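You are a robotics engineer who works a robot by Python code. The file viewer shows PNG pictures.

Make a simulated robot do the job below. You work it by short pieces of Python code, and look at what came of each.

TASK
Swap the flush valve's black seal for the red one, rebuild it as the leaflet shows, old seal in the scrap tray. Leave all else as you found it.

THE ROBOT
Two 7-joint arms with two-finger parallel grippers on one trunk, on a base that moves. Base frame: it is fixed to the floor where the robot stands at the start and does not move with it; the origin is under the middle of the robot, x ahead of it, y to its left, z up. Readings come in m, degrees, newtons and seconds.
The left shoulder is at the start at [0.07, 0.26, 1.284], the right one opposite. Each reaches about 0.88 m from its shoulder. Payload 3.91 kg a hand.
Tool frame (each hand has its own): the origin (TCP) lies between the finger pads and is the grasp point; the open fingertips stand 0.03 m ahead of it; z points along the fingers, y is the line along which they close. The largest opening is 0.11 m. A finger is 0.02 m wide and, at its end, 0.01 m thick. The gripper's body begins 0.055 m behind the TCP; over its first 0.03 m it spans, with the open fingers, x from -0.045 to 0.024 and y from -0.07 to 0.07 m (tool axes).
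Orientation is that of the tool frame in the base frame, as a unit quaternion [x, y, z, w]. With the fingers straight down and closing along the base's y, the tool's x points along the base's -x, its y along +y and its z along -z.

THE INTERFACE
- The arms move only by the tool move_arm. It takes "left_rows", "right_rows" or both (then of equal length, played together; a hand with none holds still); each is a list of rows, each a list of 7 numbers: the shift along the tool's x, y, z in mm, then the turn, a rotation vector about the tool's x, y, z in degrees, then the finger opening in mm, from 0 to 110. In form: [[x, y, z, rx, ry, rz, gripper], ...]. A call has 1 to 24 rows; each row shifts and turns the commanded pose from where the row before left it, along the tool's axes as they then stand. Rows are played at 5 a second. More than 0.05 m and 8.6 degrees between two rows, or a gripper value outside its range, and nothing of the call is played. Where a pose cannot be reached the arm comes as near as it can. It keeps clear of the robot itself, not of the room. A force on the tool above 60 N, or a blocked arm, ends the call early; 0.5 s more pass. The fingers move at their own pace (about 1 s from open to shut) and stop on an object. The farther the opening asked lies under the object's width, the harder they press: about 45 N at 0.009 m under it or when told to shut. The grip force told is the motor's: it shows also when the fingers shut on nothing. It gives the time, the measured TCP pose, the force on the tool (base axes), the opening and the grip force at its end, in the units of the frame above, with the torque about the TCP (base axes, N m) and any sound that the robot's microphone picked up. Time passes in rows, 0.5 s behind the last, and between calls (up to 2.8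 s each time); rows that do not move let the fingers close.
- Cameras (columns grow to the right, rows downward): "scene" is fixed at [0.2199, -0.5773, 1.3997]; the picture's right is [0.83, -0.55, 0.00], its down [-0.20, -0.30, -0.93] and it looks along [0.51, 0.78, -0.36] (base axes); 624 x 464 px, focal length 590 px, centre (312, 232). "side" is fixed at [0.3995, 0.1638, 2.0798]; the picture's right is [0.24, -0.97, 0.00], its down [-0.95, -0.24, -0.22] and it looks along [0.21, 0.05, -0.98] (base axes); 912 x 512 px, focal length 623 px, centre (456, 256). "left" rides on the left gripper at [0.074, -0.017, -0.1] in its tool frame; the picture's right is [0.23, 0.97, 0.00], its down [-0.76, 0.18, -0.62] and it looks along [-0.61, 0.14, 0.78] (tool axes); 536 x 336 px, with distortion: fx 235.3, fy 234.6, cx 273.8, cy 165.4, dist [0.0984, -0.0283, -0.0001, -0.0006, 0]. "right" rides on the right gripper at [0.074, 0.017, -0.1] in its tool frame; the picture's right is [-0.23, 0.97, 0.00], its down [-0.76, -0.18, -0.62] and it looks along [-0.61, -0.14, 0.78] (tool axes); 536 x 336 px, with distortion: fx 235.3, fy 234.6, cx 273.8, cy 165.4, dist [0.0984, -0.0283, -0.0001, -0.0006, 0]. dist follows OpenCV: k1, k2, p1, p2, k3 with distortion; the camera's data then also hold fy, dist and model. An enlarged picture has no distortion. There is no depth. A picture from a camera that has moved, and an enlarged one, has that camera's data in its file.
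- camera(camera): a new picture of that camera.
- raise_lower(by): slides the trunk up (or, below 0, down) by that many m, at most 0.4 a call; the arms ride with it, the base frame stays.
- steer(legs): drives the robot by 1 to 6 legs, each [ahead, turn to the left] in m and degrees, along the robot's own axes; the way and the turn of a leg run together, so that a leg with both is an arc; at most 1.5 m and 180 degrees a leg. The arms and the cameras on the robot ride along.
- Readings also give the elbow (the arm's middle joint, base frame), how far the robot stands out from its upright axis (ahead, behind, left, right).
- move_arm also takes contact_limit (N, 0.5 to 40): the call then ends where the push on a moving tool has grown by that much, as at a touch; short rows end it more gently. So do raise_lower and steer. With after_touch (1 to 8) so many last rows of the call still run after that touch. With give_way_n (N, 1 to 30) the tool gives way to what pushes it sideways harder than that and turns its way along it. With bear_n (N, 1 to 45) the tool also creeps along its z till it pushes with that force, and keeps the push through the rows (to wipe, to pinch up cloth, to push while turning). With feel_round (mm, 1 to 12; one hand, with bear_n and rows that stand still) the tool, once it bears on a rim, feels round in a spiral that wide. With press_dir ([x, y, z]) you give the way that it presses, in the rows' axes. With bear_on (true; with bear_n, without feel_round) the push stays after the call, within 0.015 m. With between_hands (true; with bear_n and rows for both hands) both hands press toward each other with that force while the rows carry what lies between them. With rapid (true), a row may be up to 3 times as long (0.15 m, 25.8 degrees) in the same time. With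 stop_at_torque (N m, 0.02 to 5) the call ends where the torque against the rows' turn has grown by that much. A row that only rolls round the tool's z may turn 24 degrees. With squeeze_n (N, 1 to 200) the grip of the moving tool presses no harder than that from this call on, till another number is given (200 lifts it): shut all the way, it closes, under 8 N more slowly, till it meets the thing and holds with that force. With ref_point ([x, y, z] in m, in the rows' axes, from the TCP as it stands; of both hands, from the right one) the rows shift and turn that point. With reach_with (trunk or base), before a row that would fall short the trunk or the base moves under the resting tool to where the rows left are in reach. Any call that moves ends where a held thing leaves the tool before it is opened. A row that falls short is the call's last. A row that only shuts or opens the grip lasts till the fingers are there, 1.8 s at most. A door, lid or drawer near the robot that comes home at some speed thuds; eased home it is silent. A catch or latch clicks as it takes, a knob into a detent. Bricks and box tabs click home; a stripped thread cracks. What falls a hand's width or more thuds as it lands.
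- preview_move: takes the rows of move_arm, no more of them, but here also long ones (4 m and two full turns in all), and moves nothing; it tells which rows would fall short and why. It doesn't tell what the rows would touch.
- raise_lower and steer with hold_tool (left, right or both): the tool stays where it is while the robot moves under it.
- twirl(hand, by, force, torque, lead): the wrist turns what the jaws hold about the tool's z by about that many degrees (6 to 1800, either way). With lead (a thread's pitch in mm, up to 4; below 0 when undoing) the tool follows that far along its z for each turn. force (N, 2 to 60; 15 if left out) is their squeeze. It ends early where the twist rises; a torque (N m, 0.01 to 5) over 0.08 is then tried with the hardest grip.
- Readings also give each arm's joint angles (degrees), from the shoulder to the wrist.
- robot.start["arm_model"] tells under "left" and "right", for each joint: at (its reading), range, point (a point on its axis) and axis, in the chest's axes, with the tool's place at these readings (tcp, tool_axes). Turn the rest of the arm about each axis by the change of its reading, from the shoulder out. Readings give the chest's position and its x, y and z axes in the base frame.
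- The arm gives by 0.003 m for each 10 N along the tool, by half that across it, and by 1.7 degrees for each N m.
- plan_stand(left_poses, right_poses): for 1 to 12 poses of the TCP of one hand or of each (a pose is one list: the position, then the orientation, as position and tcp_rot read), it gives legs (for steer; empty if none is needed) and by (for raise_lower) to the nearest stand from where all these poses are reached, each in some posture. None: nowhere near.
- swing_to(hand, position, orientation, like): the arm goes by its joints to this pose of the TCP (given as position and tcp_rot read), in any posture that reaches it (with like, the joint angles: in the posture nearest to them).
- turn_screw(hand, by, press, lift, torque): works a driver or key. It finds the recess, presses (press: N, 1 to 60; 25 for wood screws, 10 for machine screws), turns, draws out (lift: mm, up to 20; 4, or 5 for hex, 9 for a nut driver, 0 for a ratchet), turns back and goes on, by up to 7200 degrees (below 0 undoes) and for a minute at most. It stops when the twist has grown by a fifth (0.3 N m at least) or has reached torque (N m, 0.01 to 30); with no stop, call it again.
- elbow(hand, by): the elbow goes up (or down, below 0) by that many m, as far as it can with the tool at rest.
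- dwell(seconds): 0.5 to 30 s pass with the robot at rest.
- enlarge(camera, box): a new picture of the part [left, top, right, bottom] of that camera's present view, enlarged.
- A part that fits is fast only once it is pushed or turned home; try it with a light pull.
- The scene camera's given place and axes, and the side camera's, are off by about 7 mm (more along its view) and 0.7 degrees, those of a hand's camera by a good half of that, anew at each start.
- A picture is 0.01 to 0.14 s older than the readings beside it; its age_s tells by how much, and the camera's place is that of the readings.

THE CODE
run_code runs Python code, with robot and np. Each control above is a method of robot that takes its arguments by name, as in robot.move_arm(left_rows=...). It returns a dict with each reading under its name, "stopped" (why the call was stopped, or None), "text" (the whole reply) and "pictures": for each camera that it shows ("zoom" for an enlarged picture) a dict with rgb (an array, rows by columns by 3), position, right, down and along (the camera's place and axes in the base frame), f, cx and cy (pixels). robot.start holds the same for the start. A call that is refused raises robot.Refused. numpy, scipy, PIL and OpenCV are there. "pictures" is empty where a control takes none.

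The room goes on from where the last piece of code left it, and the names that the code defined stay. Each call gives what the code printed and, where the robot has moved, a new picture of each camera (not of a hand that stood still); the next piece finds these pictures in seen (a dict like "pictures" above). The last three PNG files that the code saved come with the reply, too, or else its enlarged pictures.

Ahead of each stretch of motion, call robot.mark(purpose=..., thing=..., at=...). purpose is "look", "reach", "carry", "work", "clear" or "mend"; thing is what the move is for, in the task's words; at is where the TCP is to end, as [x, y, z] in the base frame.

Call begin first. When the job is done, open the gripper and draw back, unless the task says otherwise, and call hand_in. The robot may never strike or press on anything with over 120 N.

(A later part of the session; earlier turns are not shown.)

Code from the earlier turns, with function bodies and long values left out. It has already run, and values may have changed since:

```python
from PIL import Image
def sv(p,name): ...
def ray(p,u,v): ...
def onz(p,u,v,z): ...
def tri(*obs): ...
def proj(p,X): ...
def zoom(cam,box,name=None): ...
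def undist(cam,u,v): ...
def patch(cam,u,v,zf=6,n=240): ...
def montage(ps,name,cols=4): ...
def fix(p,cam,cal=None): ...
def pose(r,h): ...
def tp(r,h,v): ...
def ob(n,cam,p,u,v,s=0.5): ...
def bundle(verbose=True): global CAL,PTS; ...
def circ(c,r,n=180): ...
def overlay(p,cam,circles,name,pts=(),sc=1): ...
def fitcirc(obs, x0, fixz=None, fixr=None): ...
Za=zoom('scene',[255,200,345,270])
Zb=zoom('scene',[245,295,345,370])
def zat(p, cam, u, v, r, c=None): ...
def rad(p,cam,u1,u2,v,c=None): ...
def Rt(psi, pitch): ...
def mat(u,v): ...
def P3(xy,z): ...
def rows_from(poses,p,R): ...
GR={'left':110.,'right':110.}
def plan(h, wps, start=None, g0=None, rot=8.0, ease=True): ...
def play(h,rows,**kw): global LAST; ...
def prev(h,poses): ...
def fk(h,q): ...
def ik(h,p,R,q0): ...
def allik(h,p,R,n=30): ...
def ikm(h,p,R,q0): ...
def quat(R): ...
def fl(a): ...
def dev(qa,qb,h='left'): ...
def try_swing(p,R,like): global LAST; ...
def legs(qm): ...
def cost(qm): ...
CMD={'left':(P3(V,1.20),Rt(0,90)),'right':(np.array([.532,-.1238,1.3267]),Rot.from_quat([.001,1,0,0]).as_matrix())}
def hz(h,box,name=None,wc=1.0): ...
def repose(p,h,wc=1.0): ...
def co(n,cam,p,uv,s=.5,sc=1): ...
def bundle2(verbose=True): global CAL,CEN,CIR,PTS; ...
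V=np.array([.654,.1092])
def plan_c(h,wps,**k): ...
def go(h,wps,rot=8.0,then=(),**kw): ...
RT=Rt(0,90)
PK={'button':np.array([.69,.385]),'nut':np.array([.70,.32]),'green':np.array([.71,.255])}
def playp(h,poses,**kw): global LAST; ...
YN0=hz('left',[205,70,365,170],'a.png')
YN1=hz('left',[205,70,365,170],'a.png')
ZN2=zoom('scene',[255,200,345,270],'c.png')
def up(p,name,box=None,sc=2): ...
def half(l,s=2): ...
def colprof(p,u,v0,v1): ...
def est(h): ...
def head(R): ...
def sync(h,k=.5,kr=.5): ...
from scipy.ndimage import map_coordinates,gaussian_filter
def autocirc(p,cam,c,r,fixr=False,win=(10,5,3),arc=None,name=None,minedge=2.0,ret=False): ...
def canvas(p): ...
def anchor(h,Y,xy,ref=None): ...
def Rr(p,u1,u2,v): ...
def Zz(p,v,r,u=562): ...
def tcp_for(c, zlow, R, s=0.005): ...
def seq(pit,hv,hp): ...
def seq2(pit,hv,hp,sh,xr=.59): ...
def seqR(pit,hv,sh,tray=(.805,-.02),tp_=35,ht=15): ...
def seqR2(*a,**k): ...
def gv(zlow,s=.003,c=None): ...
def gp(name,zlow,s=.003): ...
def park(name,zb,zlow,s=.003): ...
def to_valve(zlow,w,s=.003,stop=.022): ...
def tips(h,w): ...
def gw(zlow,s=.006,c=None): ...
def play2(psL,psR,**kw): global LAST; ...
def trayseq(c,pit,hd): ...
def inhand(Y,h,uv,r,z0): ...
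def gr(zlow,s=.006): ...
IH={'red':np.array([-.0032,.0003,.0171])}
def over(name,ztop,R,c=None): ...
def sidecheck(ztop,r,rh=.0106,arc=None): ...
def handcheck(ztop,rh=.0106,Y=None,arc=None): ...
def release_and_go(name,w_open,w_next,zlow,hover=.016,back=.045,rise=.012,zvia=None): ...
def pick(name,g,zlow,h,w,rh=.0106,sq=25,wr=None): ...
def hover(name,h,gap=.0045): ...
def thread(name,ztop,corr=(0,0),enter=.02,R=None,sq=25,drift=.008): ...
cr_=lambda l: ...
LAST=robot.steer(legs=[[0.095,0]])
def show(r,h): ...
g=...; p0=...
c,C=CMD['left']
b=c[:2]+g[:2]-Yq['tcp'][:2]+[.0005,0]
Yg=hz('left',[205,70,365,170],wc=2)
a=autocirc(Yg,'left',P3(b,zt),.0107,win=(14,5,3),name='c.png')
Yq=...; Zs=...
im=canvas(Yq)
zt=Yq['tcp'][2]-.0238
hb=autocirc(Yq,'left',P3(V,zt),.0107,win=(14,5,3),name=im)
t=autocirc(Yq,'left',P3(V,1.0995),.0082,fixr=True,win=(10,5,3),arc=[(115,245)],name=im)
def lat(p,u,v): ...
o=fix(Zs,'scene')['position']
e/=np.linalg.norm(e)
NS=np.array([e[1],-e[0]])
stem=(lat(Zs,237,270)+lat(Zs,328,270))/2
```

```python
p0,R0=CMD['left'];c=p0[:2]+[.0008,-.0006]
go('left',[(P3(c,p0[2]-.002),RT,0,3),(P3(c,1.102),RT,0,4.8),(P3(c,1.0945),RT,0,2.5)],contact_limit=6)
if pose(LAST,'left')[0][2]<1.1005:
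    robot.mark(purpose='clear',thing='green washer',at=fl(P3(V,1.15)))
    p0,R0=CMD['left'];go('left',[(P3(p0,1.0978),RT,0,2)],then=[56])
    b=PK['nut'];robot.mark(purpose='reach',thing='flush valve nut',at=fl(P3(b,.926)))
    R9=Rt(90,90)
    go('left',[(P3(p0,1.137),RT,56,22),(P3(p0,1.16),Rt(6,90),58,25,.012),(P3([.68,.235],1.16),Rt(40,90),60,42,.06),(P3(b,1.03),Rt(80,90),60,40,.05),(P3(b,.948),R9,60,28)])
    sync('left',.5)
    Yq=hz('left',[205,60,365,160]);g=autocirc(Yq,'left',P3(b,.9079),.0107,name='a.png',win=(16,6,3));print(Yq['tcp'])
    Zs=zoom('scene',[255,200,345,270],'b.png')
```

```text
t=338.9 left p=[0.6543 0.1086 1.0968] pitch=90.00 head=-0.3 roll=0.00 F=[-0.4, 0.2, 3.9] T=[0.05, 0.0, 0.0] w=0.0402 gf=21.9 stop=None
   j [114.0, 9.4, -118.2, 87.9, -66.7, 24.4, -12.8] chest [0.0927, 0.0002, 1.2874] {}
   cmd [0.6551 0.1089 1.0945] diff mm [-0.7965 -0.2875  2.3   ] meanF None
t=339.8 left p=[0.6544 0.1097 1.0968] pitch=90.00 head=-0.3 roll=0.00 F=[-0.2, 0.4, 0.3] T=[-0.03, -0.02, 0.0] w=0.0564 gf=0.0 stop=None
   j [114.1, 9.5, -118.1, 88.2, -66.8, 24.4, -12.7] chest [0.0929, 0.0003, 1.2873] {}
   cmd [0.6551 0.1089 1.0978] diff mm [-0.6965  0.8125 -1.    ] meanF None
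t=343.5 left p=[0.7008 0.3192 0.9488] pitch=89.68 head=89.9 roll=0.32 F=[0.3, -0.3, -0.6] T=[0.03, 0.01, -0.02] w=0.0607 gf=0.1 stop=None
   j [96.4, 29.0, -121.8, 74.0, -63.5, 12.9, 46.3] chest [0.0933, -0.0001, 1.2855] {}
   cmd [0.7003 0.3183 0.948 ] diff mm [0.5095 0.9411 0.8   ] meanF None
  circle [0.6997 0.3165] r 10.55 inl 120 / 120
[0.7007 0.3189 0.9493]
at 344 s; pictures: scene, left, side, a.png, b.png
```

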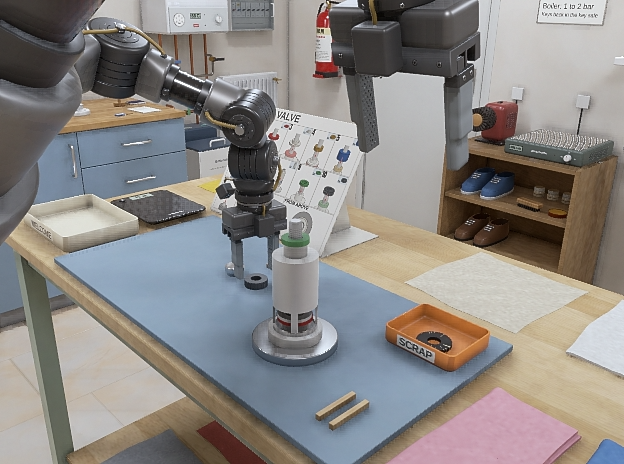

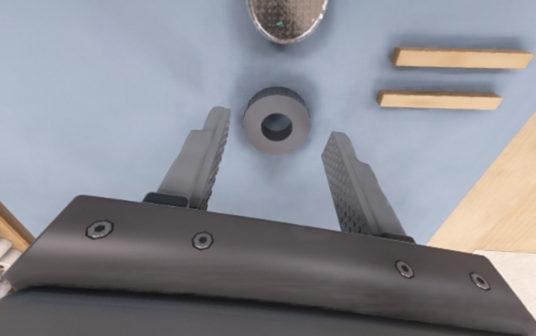

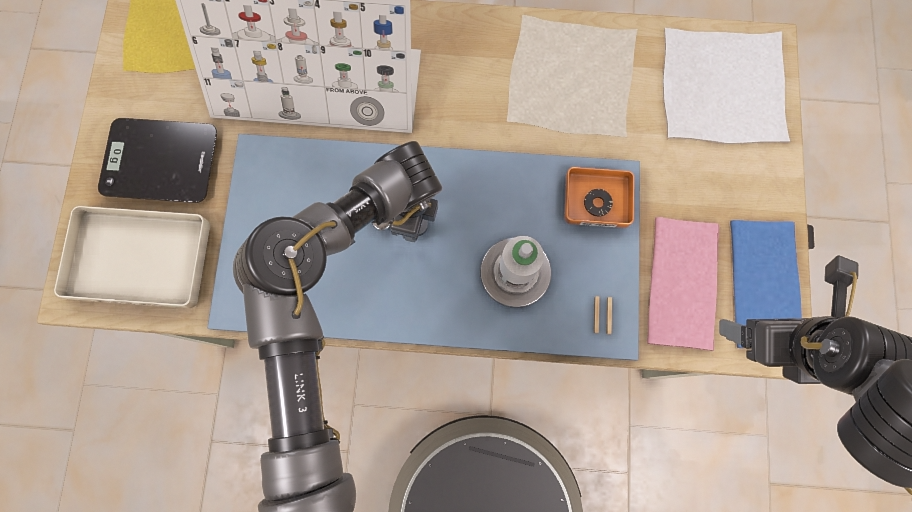

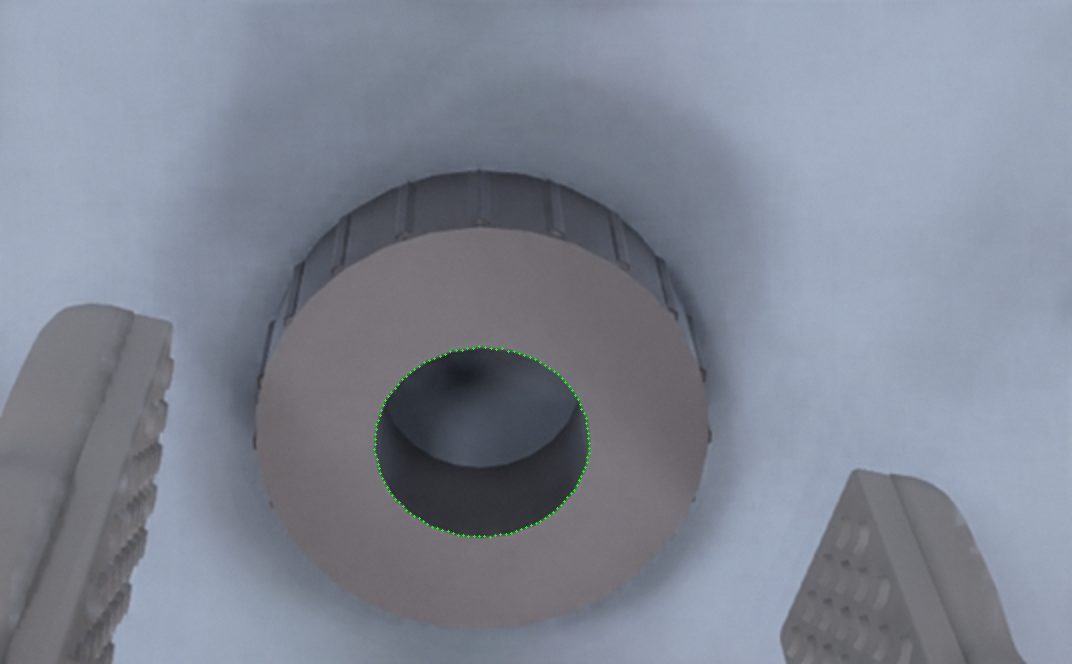

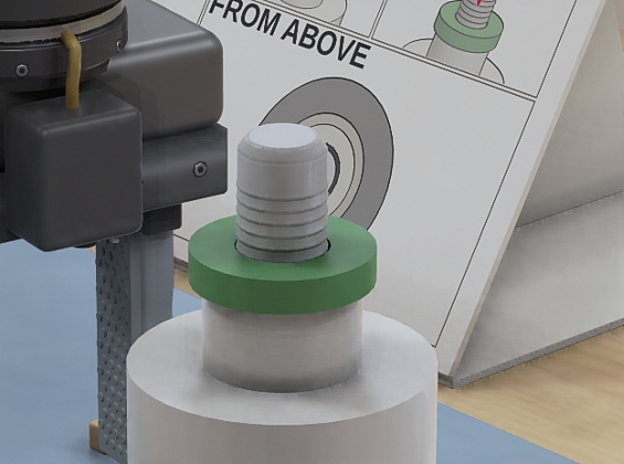

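```python
c,C=CMD['left'];b=c[:2]+g[:2]-Yq['tcp'][:2]+[0,.0005]
go('left',[(P3(b,.933),R9,58,10),(P3(b,.9265),R9,56,4)],then=[0,0],squeeze_n=30)
Yg=hz('left',[205,70,365,170],wc=2);zt=Yg['tcp'][2]-.0186
a=autocirc(Yg,'left',P3(b,zt),.0106,win=(14,5,3),name='c.png');IH['nut']=Yg['R'].T@(P3(a,zt)-Yg['tcp']);print(IH['nut']*1000)
if .04<LAST['left_gripper_width']<.045:
    robot.mark(purpose='carry',thing='flush valve nut',at=fl(P3(V,1.1165)))
    RN=Rt(150,90);tg=over('nut',1.1175,RN)
    go('left',[(P3(b,1.03),Rt(100,90),0,38,.05),(P3([.68,.235],1.158),Rt(130,90),0,40,.05),(tg+[0,.006,.02],RN,0,34,.016),(tg,RN,0,9)]);sync('left',.4)
    Yq=hz('left',[205,60,365,160]);up(Yq,'a.png');Zs=zoom('scene',[255,190,345,260],'b.png')
```

```text
t=346.0 left p=[0.7005 0.3163 0.9269] pitch=89.64 head=89.8 roll=-0.32 F=[0.2, 0.2, 0.5] T=[0.02, -0.01, -0.02] w=0.042 gf=26.1 stop=None
   j [93.8, 27.8, -122.0, 71.8, -62.4, 12.3, 45.8] chest [0.0933, -0.0003, 1.2855] {}
   cmd [0.6996 0.3168 0.9265] diff mm [ 0.9261 -0.471   0.4   ] meanF [-0.17, -0.56, 0.53]
  circle [0.6995 0.317 ] r 10.52 inl 120 / 120
[ 0.5442 -0.2413 18.6033]
t=349.4 left p=[0.6561 0.1078 1.1355] pitch=89.35 head=149.9 roll=-0.56 F=[0.5, 0.4, 0.3] T=[0.02, 0.01, -0.02] w=0.042 gf=25.4 stop=None
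   j [116.9, 9.5, -115.6, 86.0, -71.0, 28.3, 135.0] chest [0.0922, 0.0008, 1.2871] {}
   cmd [0.6546 0.1091 1.1361] diff mm [ 1.5081 -1.3369 -0.6033] meanF None
at 349 s; pictures: scene, left, side, c.png, a.png, b.png
```

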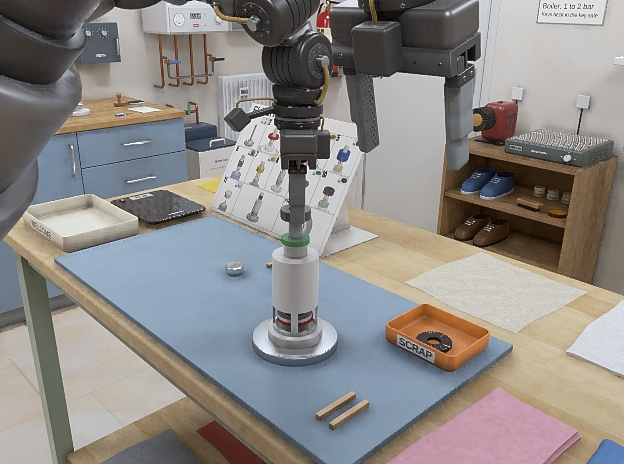

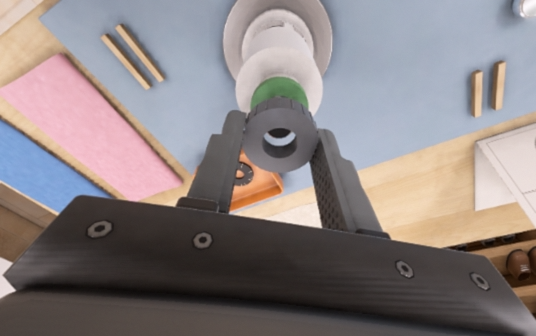

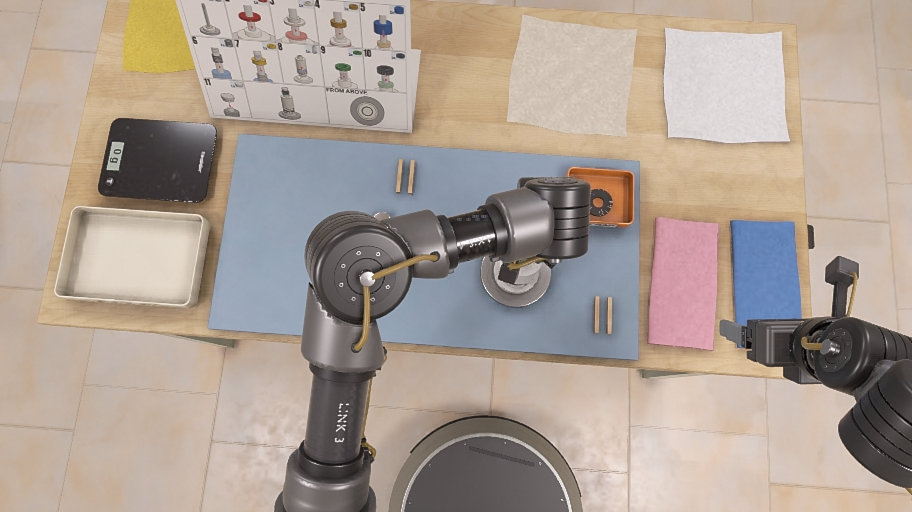

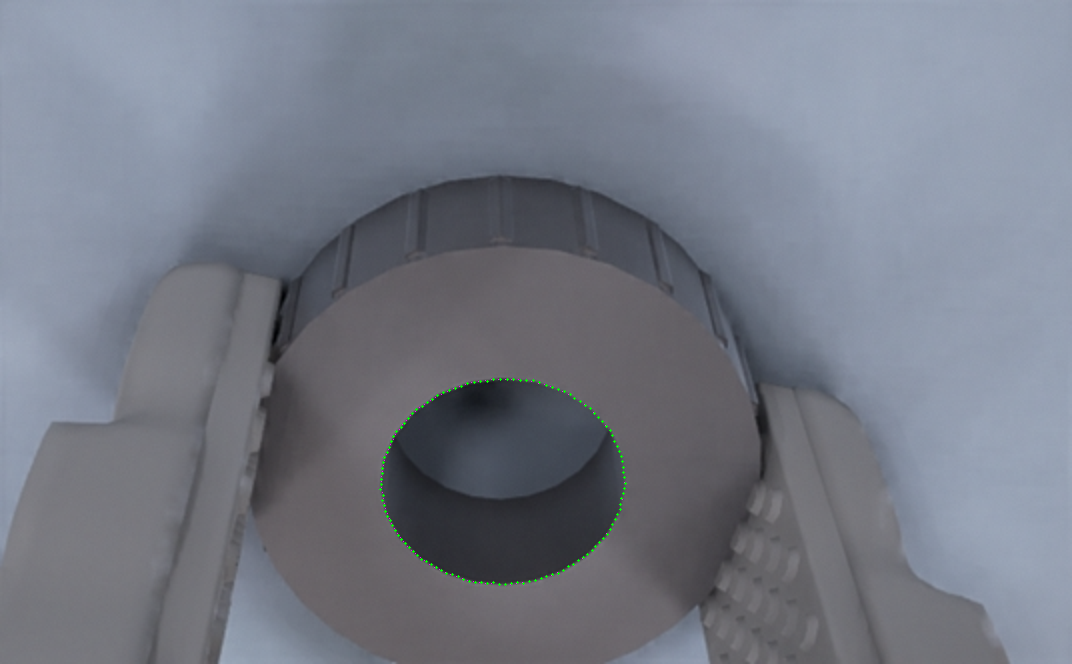

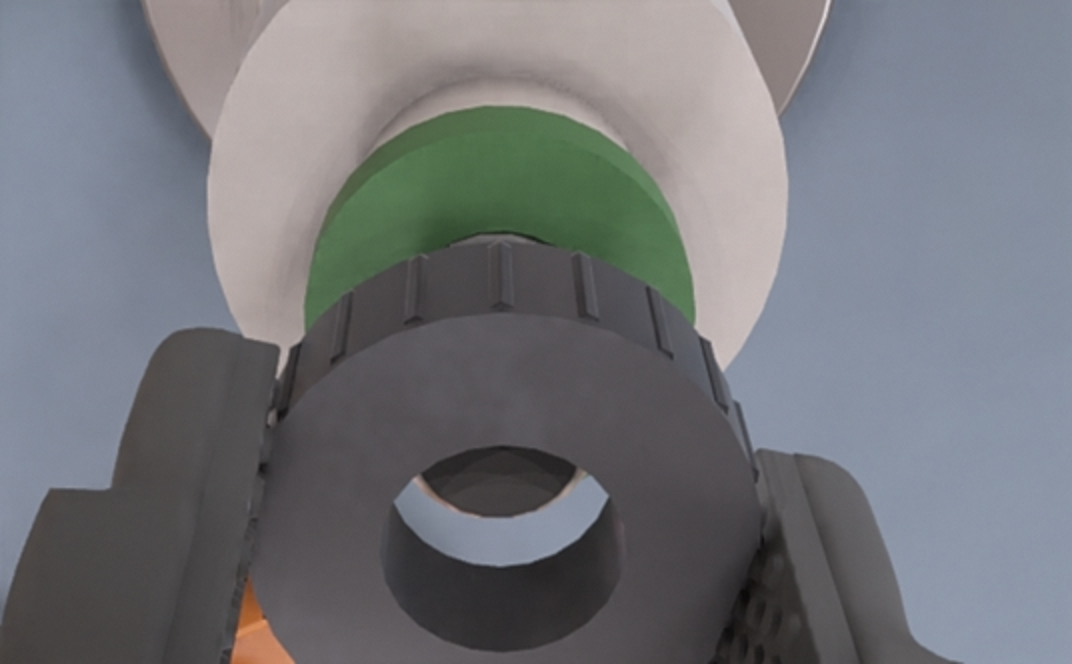

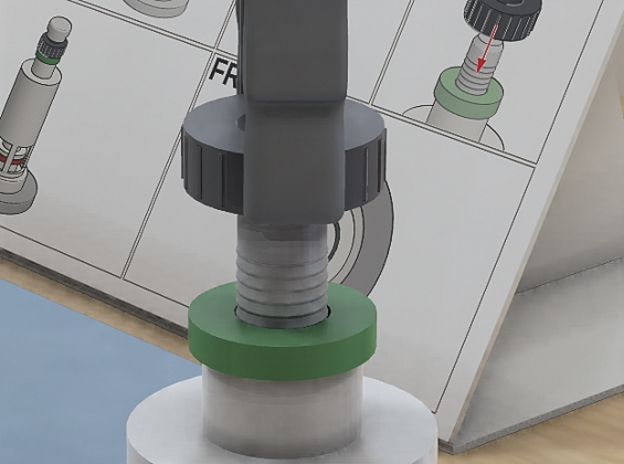

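```python
im=canvas(Yq);zt=Yq['tcp'][2]-.0186
hb=autocirc(Yq,'left',P3(V,zt),.0105,win=(14,5,3),name=im)
t=autocirc(Yq,'left',P3(V,1.0995),.0082,fixr=True,win=(8,5,3),arc=[(150+135,150+225)],name=im);im.save('a.png');dh=(hb[:2]-t[:2])*1000;print('hand',dh)
stem=(lat(Zs,237,270)+lat(Zs,328,270))/2;dn=(lat(Zs,181,160)+lat(Zs,387,160))/2-stem;print('scene lateral',dn)
yv=CMD['left'][1][:2,1];d=np.linalg.solve(np.array([NS,yv]),[dn,dh@yv]);print('combined',d)
```

```text
circle [0.6559 0.1082] r 10.56 inl 100 / 120
  circle [0.6548 0.1084] r 8.2 inl 30 / 30
hand [ 1.1454 -0.1544]
scene lateral 0.3005392966820839
combined [0.4961 0.2214]
at 349 s; pictures: a.png
```

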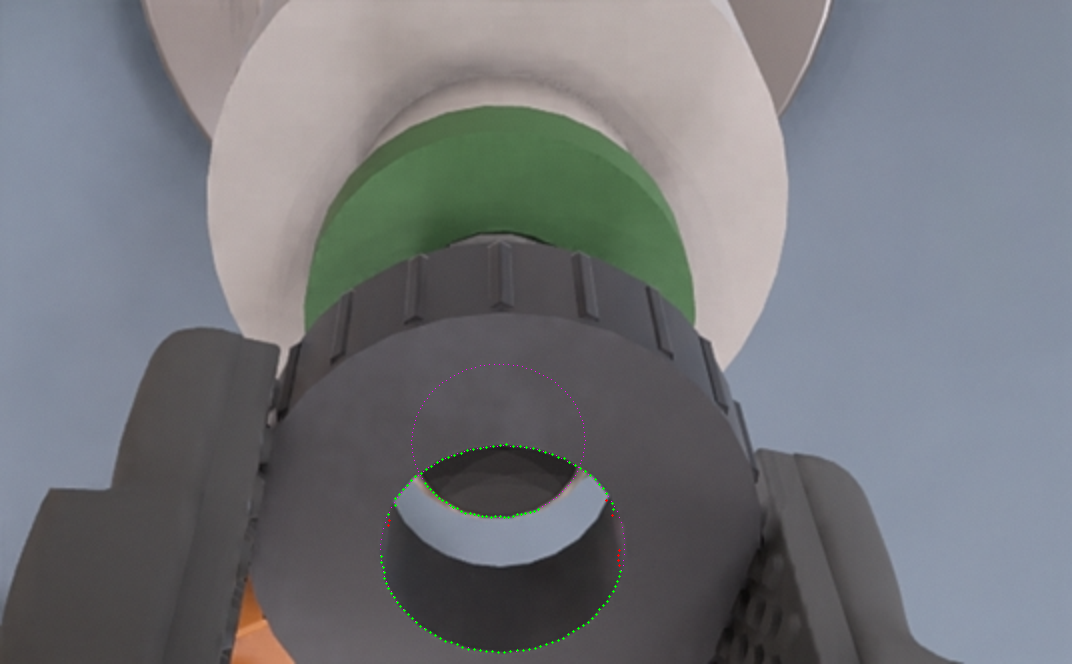

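```python
p0,R0=CMD['left'];c=p0[:2]+[-.0006,-.0001]
go('left',[(P3(c,p0[2]-.002),RN,0,3),(P3(c,1.121),RN,0,4),(P3(c,1.1115),RN,0,1.8)],contact_limit=5)
Yq=hz('left',[205,70,365,170],'a.png');Zs=zoom('scene',[255,190,345,260],'b.png')
```

```text
t=351.9 left p=[0.6549 0.1089 1.1137] pitch=89.77 head=150.0 roll=-0.06 F=[2.3, -0.5, 1.2] T=[-0.1, -0.01, -0.04] w=0.042 gf=25.5 stop=stopped in row 10 (left hand): the force on the tool changed by as much as was asked; the commanded pose now lies on the row's line, as far along as the tool got
   j [114.7, 9.7, -115.7, 87.0, -70.2, 25.5, 135.9] chest [0.0926, 0.0004, 1.2871] {}
   cmd [0.6546 0.1085 1.1137] diff mm [0.3131 0.3815 0.    ] meanF None
at 352 s; pictures: scene, left, side, a.png, b.png
```

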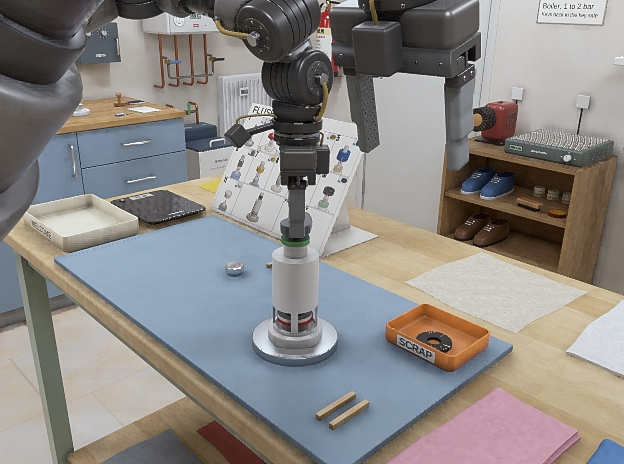

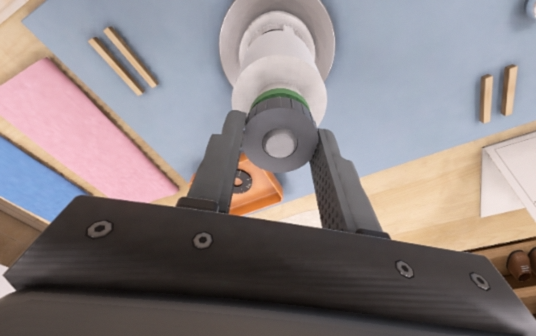

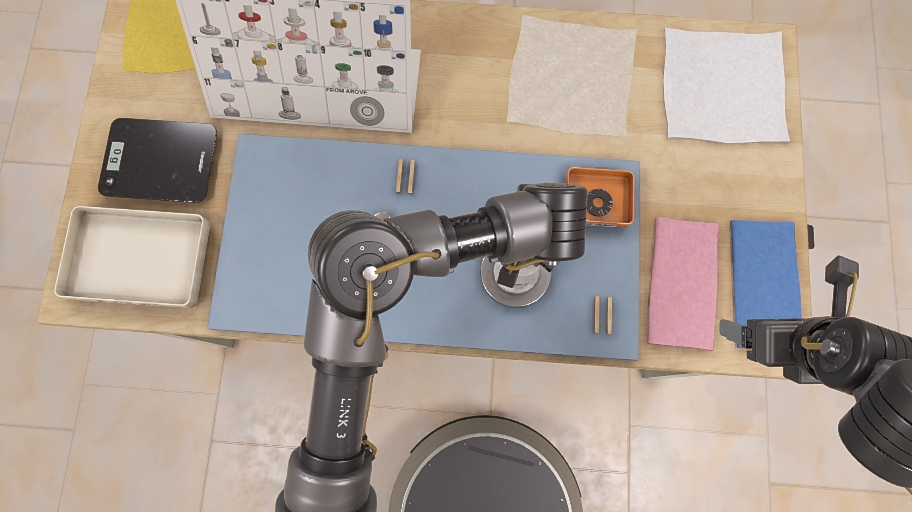

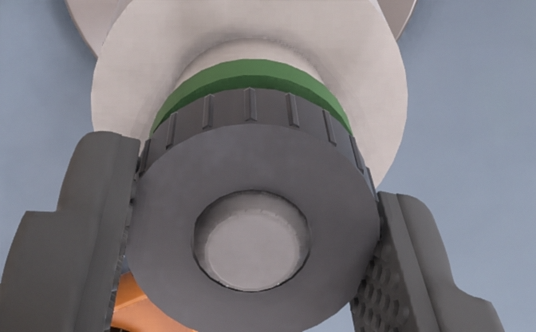

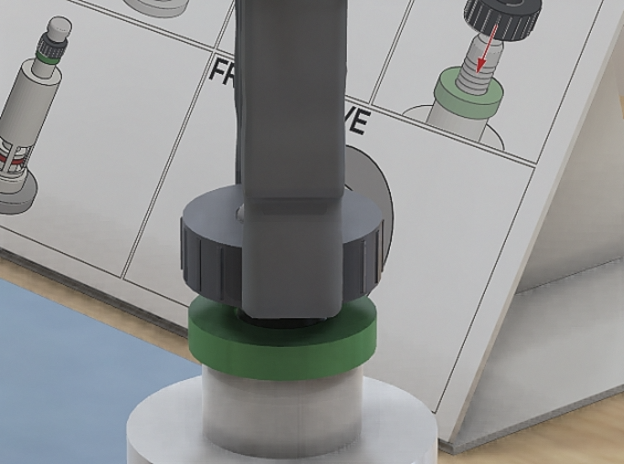

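```python
robot.mark(purpose='work',thing='flush valve nut',at=fl(P3(V,1.106)))
rows=[[0,0,0,0,0,a,0] for a in [0,8,14]+[20]*11+[14,8]]
LAST=robot.move_arm(left_rows=rows,bear_n=4,stop_at_torque=.5);print(LAST['text'])
CMD['left']=est('left')
Yq=hz('left',[205,70,365,170],'a.png');Zs=zoom('scene',[255,190,345,260],'b.png')
```

```text
time: 355.5
left_position: [0.6554, 0.1085, 1.1131]
left_tcp_rot: [-0.543, 0.84, 0.002, 0.0]
left_ft_force: [0.9, -0.7, 2.2]
left_wrist_torque: [0.07, 0.0, 0.04]
left_gripper_width: 0.042
left_finger_force: 25.9
left_joint angles: [129.4, -1.1, -147.9, 93.1, -30.0, 36.8, -110.9]
left_elbow: [0.4713, 0.2387, 1.5059]
right_position: [0.5742, -0.1988, 1.2999]
right_tcp_rot: [0.983, 0.13, 0.131, -0.017]
right_ft_force: [0.7, -0.9, -0.4]
right_wrist_torque: [-0.05, -0.03, 0.02]
right_gripper_width: 0.0799
right_finger_force: 0.0
right_joint angles: [144.1, 30.0, -113.9, 114.8, -68.8, 29.8, -20.4]
right_elbow: [0.3719, -0.4233, 1.5565]
left joints allow a turn about the tool's z of: [60.0, -300.0]
trunk travel left (down, up): [-0.797, 0.143]
robot x, y, heading: [0.0916, -0.0005, -0.2]
stands out: [0.624, 0.284, 0.325, 0.5]
chest position: [0.0922, 0.0007, 1.2871]
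chest axes: [[1.0, 0.001, 0.0], [-0.001, 1.0, 0.0002], [0.0, -0.0002, 1.0]]
at 356 s; pictures: scene, left, side, a.png, b.png
```

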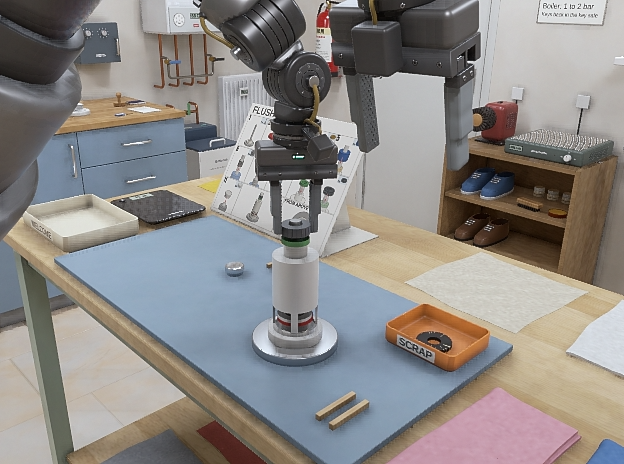

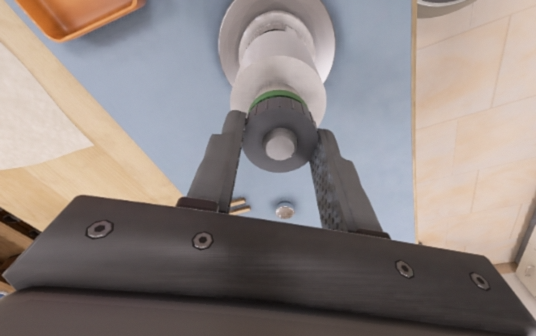

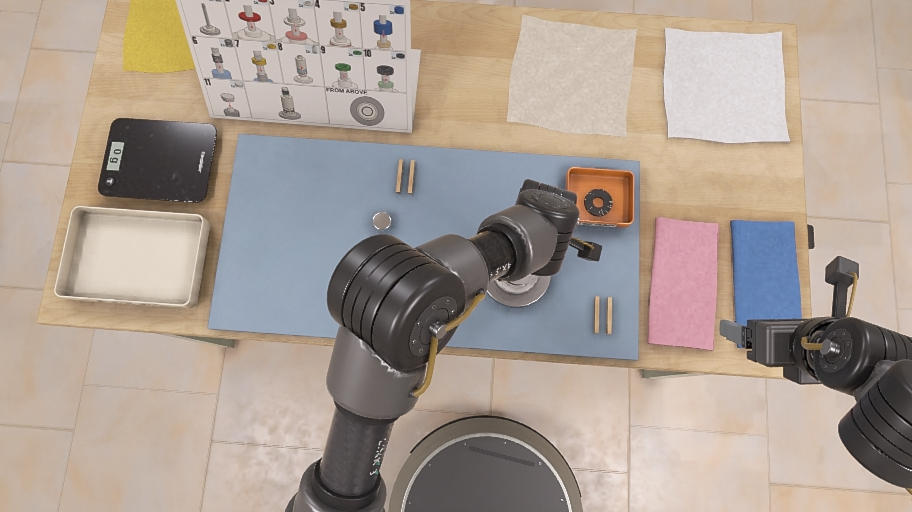

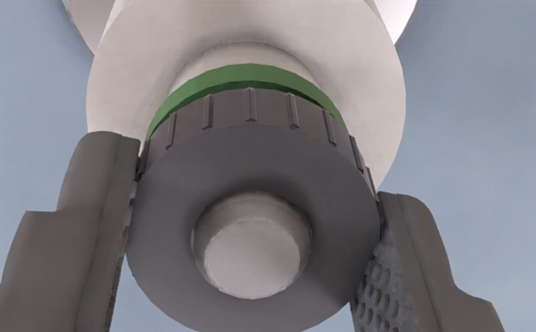

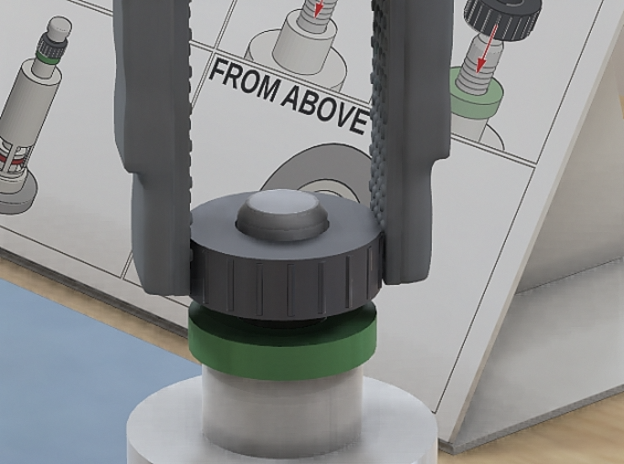

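```python
print(zat(Zs,'scene',278,colprof(Zs,278,313,328),.022))
LAST=robot.twirl(hand='left',by=1080,force=25,lead=3,torque=.4);print(LAST['text'])
CMD['left']=est('left');GR['left']=LAST['left_gripper_width']*1000
Yq=hz('left',[205,70,365,170],'a.png');Zs=zoom('scene',[255,200,345,270],'b.png');Zb2=zoom('scene',[245,295,345,370],'c.png')
print(colprof(Zs,278,275,292),colprof(Za,278,275,292))
```

```text
1.0809
time: 422.6
left_position: [0.6553, 0.109, 1.1054]
left_tcp_rot: [0.993, 0.12, 0.0, -0.002]
left_ft_force: [-0.4, 0.3, -1.2]
left_mean force: [-0.04, 0.32, 0.19]
left_wrist_torque: [0.02, -0.01, 0.03]
left_gripper_width: 0.064
left_finger_force: 0.0
left_joint angles: [106.0, 11.6, -101.4, 83.7, -83.9, 16.3, -5.0]
left_elbow: [0.5265, 0.307, 1.3878]
right_position: [0.5744, -0.1986, 1.2999]
right_tcp_rot: [0.983, 0.13, 0.131, -0.017]
right_ft_force: [1.1, 0.6, 0.0]
right_mean force: [-0.32, -0.1, -0.14]
right_wrist_torque: [-0.02, -0.01, -0.02]
right_gripper_width: 0.0799
right_finger_force: 0.0
right_joint angles: [144.1, 30.0, -113.9, 114.8, -68.7, 29.7, -20.3]
right_elbow: [0.3719, -0.4233, 1.5565]
trunk travel left (down, up): [-0.797, 0.143]
robot x, y, heading: [0.0916, -0.0005, -0.2]
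stands out: [0.658, 0.284, 0.377, 0.499]
chest position: [0.0923, 0.0008, 1.2874]
chest axes: [[1.0, 0.0011, -0.0002], [-0.0011, 1.0, 0.0001], [0.0002, -0.0001, 1.0]]
fingers rolled: 811.0
strokes: 7
stopped: the twist at the wrist rose to the torque asked for
283.091144519889 284.22587737086684
at 423 s; pictures: scene, left, side, a.png, b.png, c.png
```

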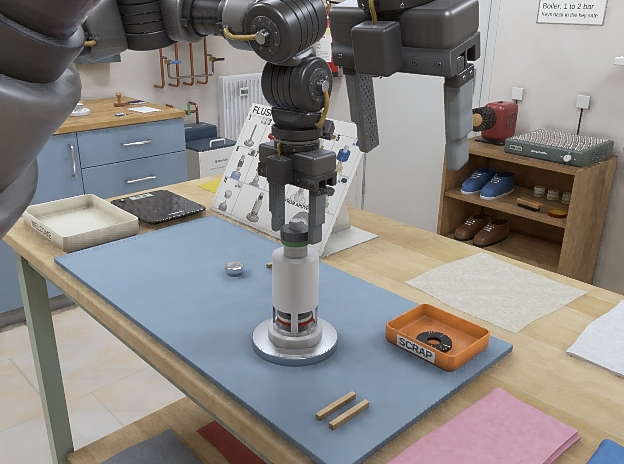

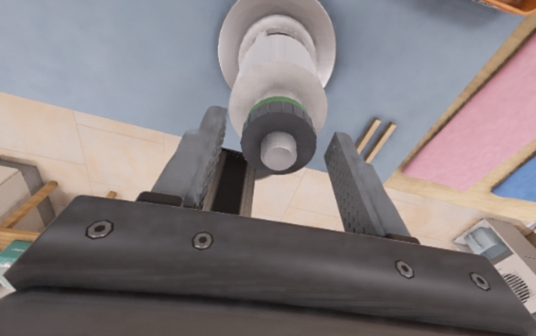

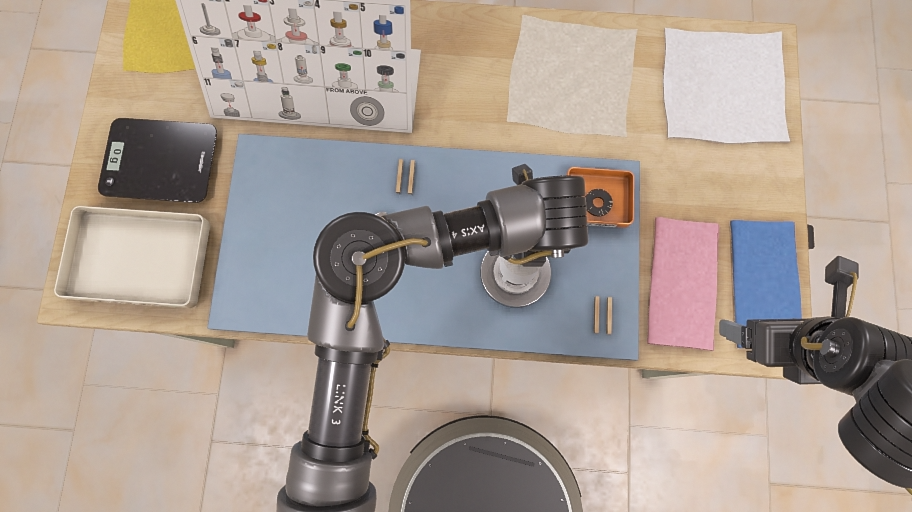

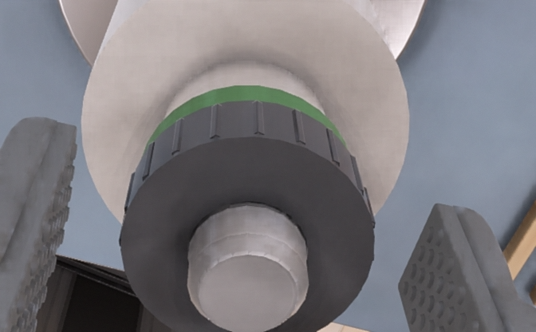

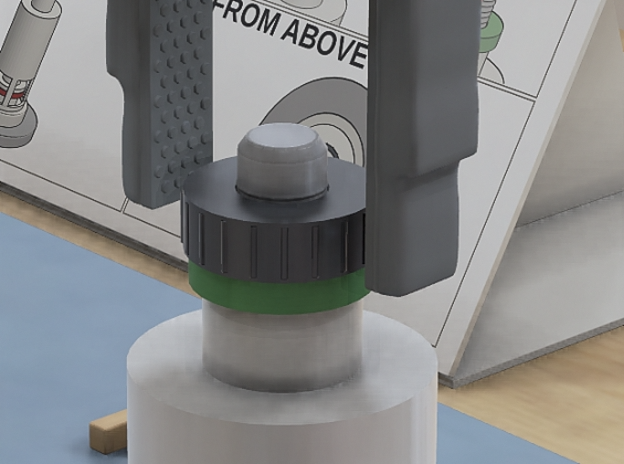

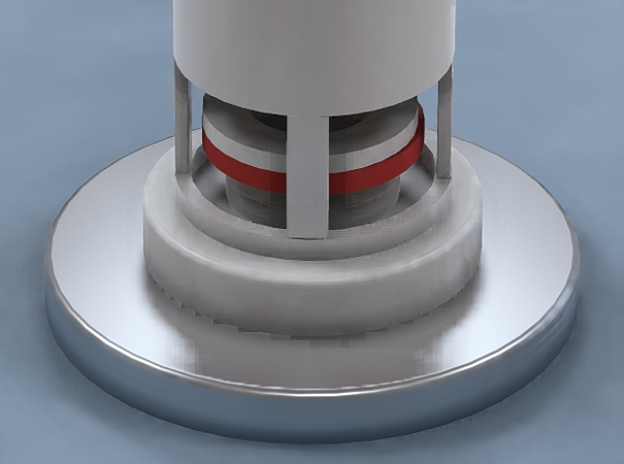

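```python
def edge(p,us,v0,v1):
    out=[]
    for u in us:
        g=gaussian_filter(p['rgb'][v0-3:v1+3,u-2:u+3].astype(float).mean(1),(.7,0));d=np.linalg.norm(np.diff(g,axis=0),axis=1)[3:-2];i=d.argmax()
        j=np.arange(max(i-2,0),min(i+3,len(d)));out.append(v0+1+(j@d[j]**2)/(d[j]**2).sum())
    return np.round(np.mean(out),2)
us=[243,270,276,300,306,332]
for nm,a,b in[('nut top',215,234),('nut bottom',274,292),('green bottom',305,323),('housing top',416,433)]:
    print(nm,edge(Za,us,a,b),edge(Zs,us,a,b),'after 90deg',edge(ZN2,us,a-2,b))
print('stem tip far',edge(ZN2,[276,282,288],116,130),edge(Zs,[276,282,288],116,130))
us2=[250,265,350,365]
for nm,a,b in[('housing lower edge',104,124),('seal bottom',185,202),('base',425,452)]:
    print(nm,edge(Zb,us2,a,b),edge(Zb2,us2,a,b))
M=np.vstack([np.hstack([Za['rgb'][160:330,170:395],Zs['rgb'][160:330,170:395]]),np.hstack([Zb['rgb'][100:270,200:425],Zb2['rgb'][100:270,200:425]])])
Image.fromarray(M).resize((1350,1020),Image.BICUBIC).save('a.png')
```

```text
nut top 218.58 222.01 after 90deg 218.63
nut bottom 284.03 281.86 after 90deg 279.48
green bottom 321.98 313.12 after 90deg 315.37
housing top 425.16 424.03 after 90deg 424.89
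stem tip far 123.06 122.81
housing lower edge 113.61 112.29
seal bottom 191.32 189.52
base 442.36 441.86
at 423 s; pictures: a.png
```

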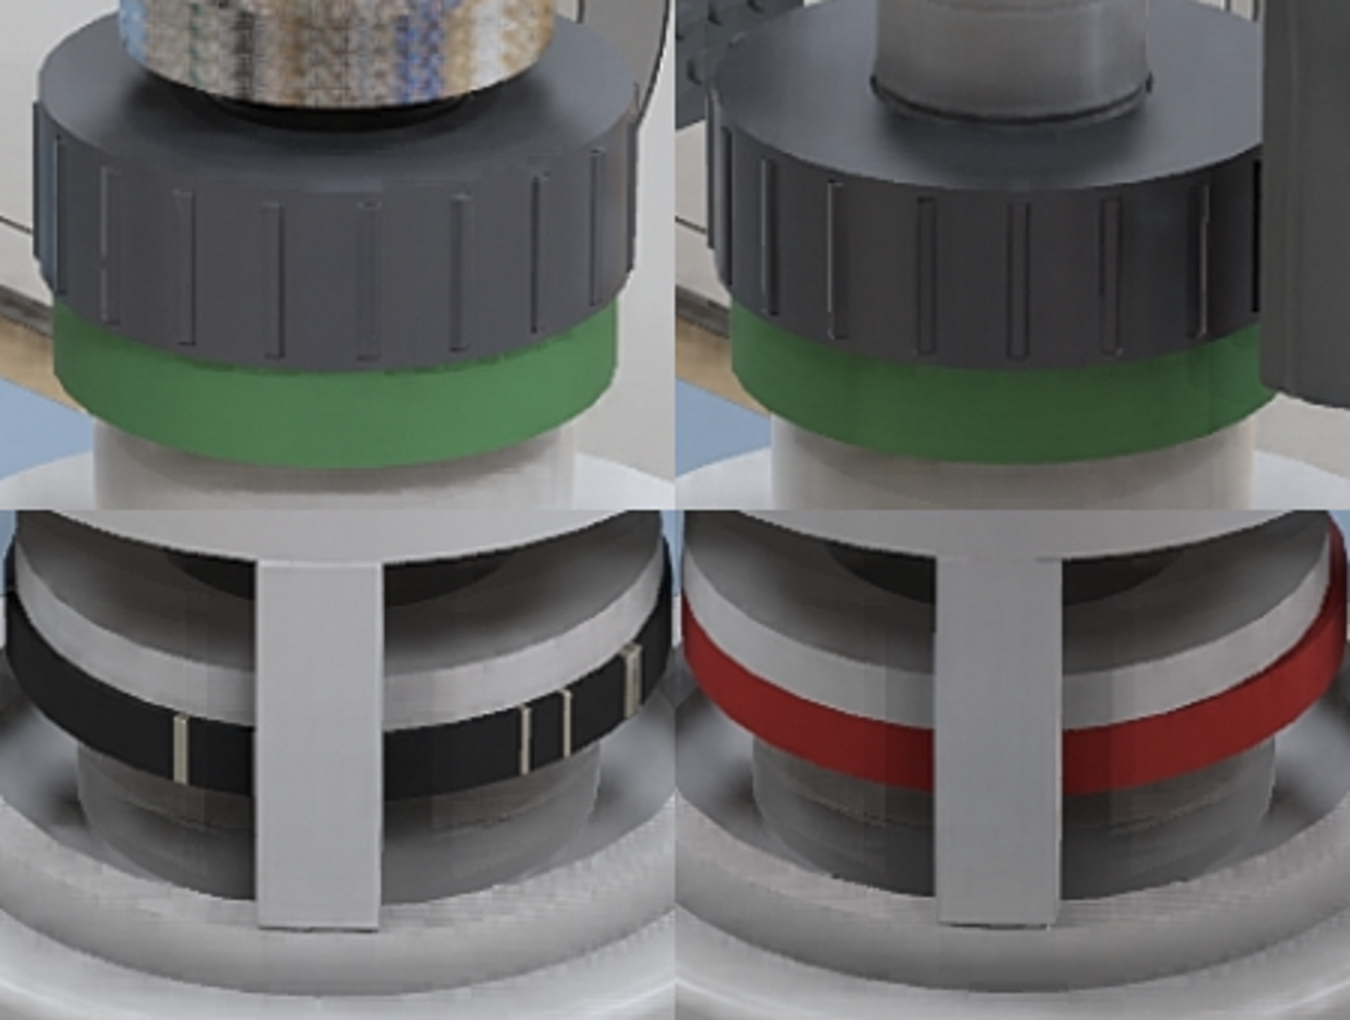

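```python
for nm,Y in[('start',YN0),('+90',YN1),('now',Yq)]:
    hd=head(Y['R']);im=canvas(Y)
    n=autocirc(Y,'left',P3(V,1.0875),.0219,win=(8,4,2),name=im,arc=[(hd-70,hd+70),(hd+110,hd+140),(hd+220,hd+250)])
    t=autocirc(Y,'left',P3(V,1.0995),.008,win=(6,3,2),name=im,arc=[(hd-60,hd+60),(hd+150,hd+210)])
    print(nm,Y['R'][:2,:2].T@(n[:2]-t[:2])*1000,Y['tcp']);im.save({'start':'a.png','+90':'b.png','now':'c.png'}[nm])
```

```text
circle [0.6539 0.1096] r 22.06 inl 61 / 67
  circle [0.6537 0.1096] r 8.0 inl 53 / 60
start [ 0.1471 -0.0416] [0.6534 0.1093 1.1072]
  circle [0.6542 0.1081] r 22.12 inl 56 / 67
  circle [0.6541 0.1085] r 7.96 inl 55 / 60
+90 [-0.3657  0.1277] [0.6541 0.1079 1.1075]
  circle [0.6531 0.1095] r 21.93 inl 57 / 68
  circle [0.6529 0.1094] r 7.97 inl 43 / 60
now [ 0.1644 -0.0745] [0.6544 0.1091 1.1051]
at 423 s; pictures: a.png, b.png, c.png
```

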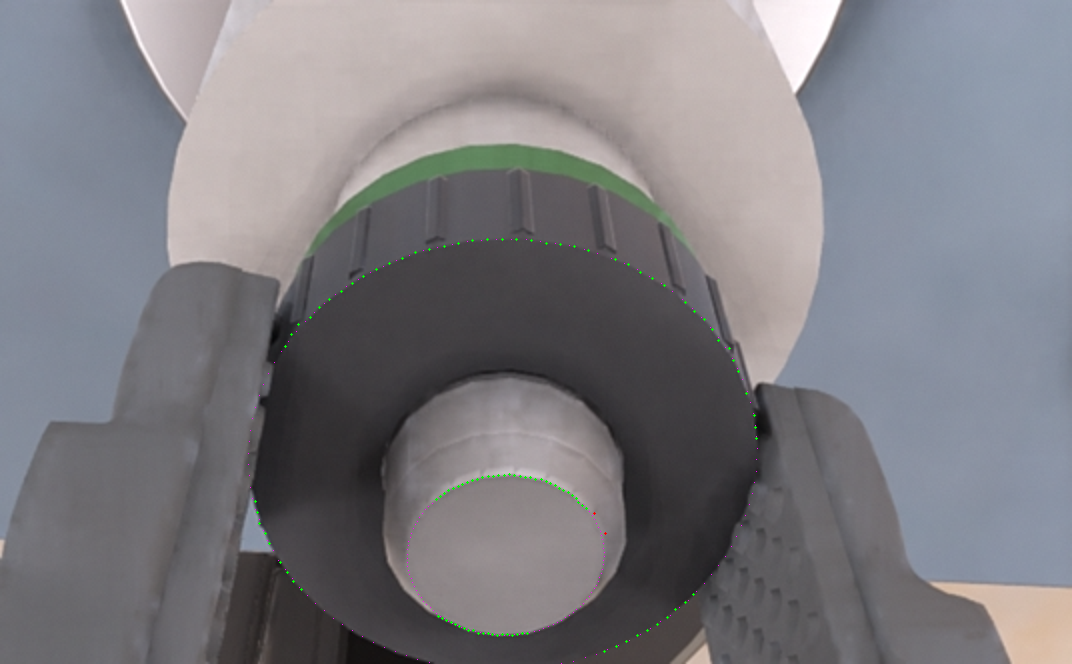

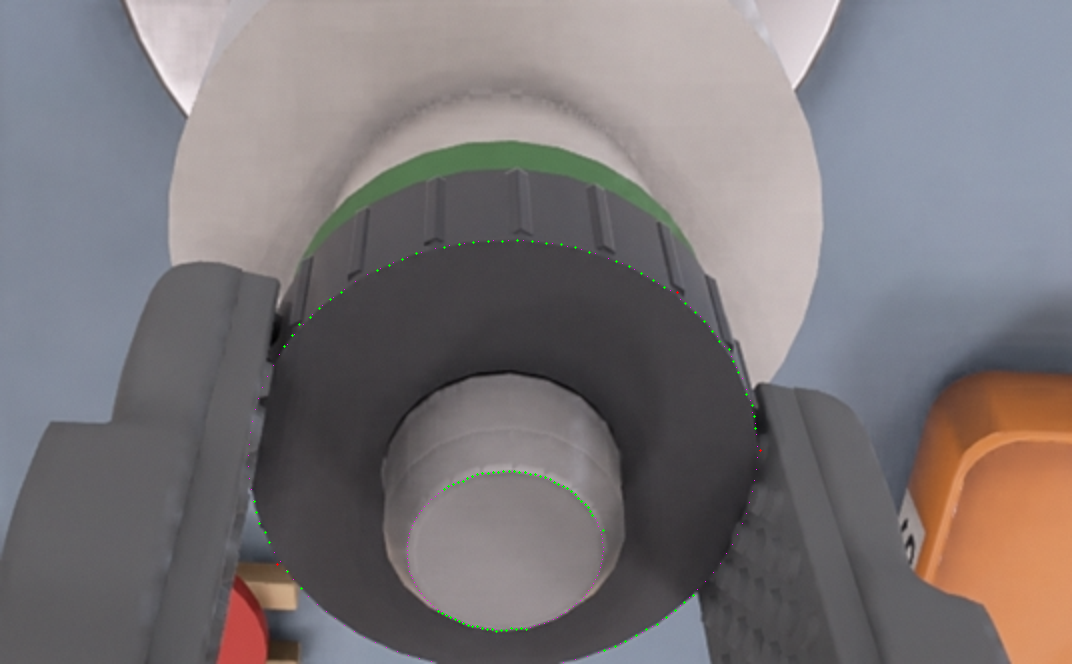

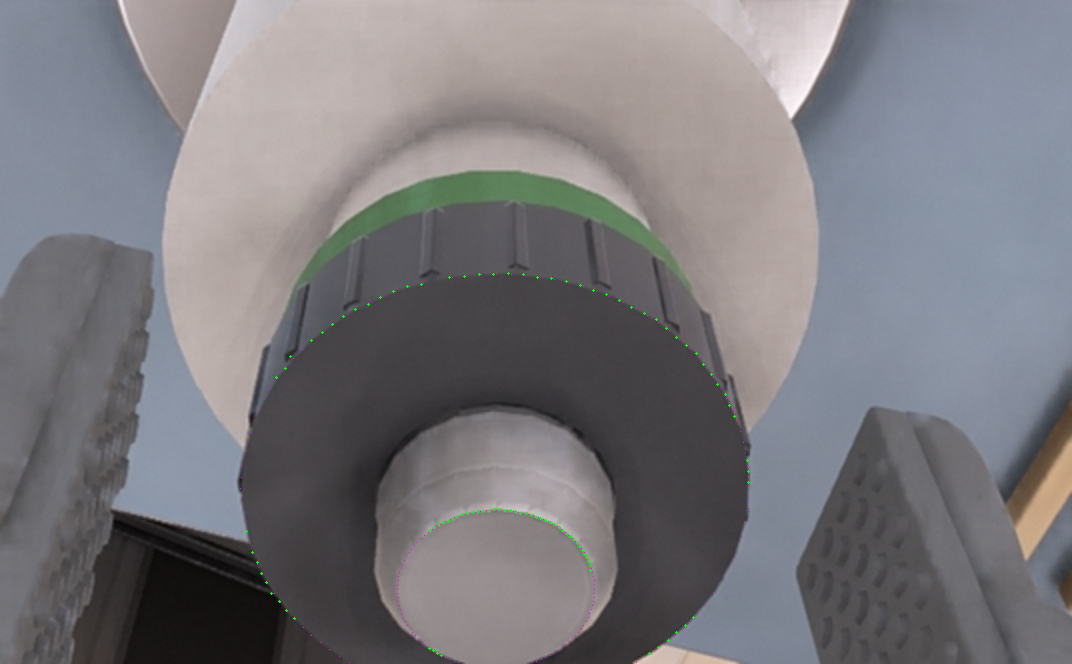

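```python
b=np.array([.6902,.3850]);robot.mark(purpose='reach',thing='flush valve button',at=fl(P3(b,.9272)))
p0,R0=CMD['left']
wp=[(P3(p0,1.138),R0,62,22),(P3(p0,1.16),Rt(10,90),60,25,.012),(P3([.675,.27],1.16),RT,58,42,.07),(P3(b,1.02),RT,56,42,.05),(P3(b,.95),RT,54,28)]
print(robot.preview_move(left_rows=rows_from([w[:3] for w in wp],*CMD['left']))['text'])
go('left',wp);sync('left',.7,.6)
Yq=hz('left',[205,60,365,160]);up(Yq,'a.png');print(Yq['tcp'])
```

```text
every row is in reach
t=425.8 left p=[0.6909 0.3856 0.952 ] pitch=89.89 head=0.1 roll=-0.11 F=[0.0, -0.2, 0.1] T=[0.01, -0.04, 0.01] w=0.0548 gf=0.0 stop=None
   j [97.3, 35.5, -123.3, 73.1, -63.7, 13.8, -50.8] chest [0.0928, 0.0009, 1.287] {}
   cmd [0.6902 0.385  0.95  ] diff mm [0.7 0.6 2. ] meanF None
[0.6908 0.3859 0.952 ]
at 426 s; pictures: scene, left, side, a.png
```

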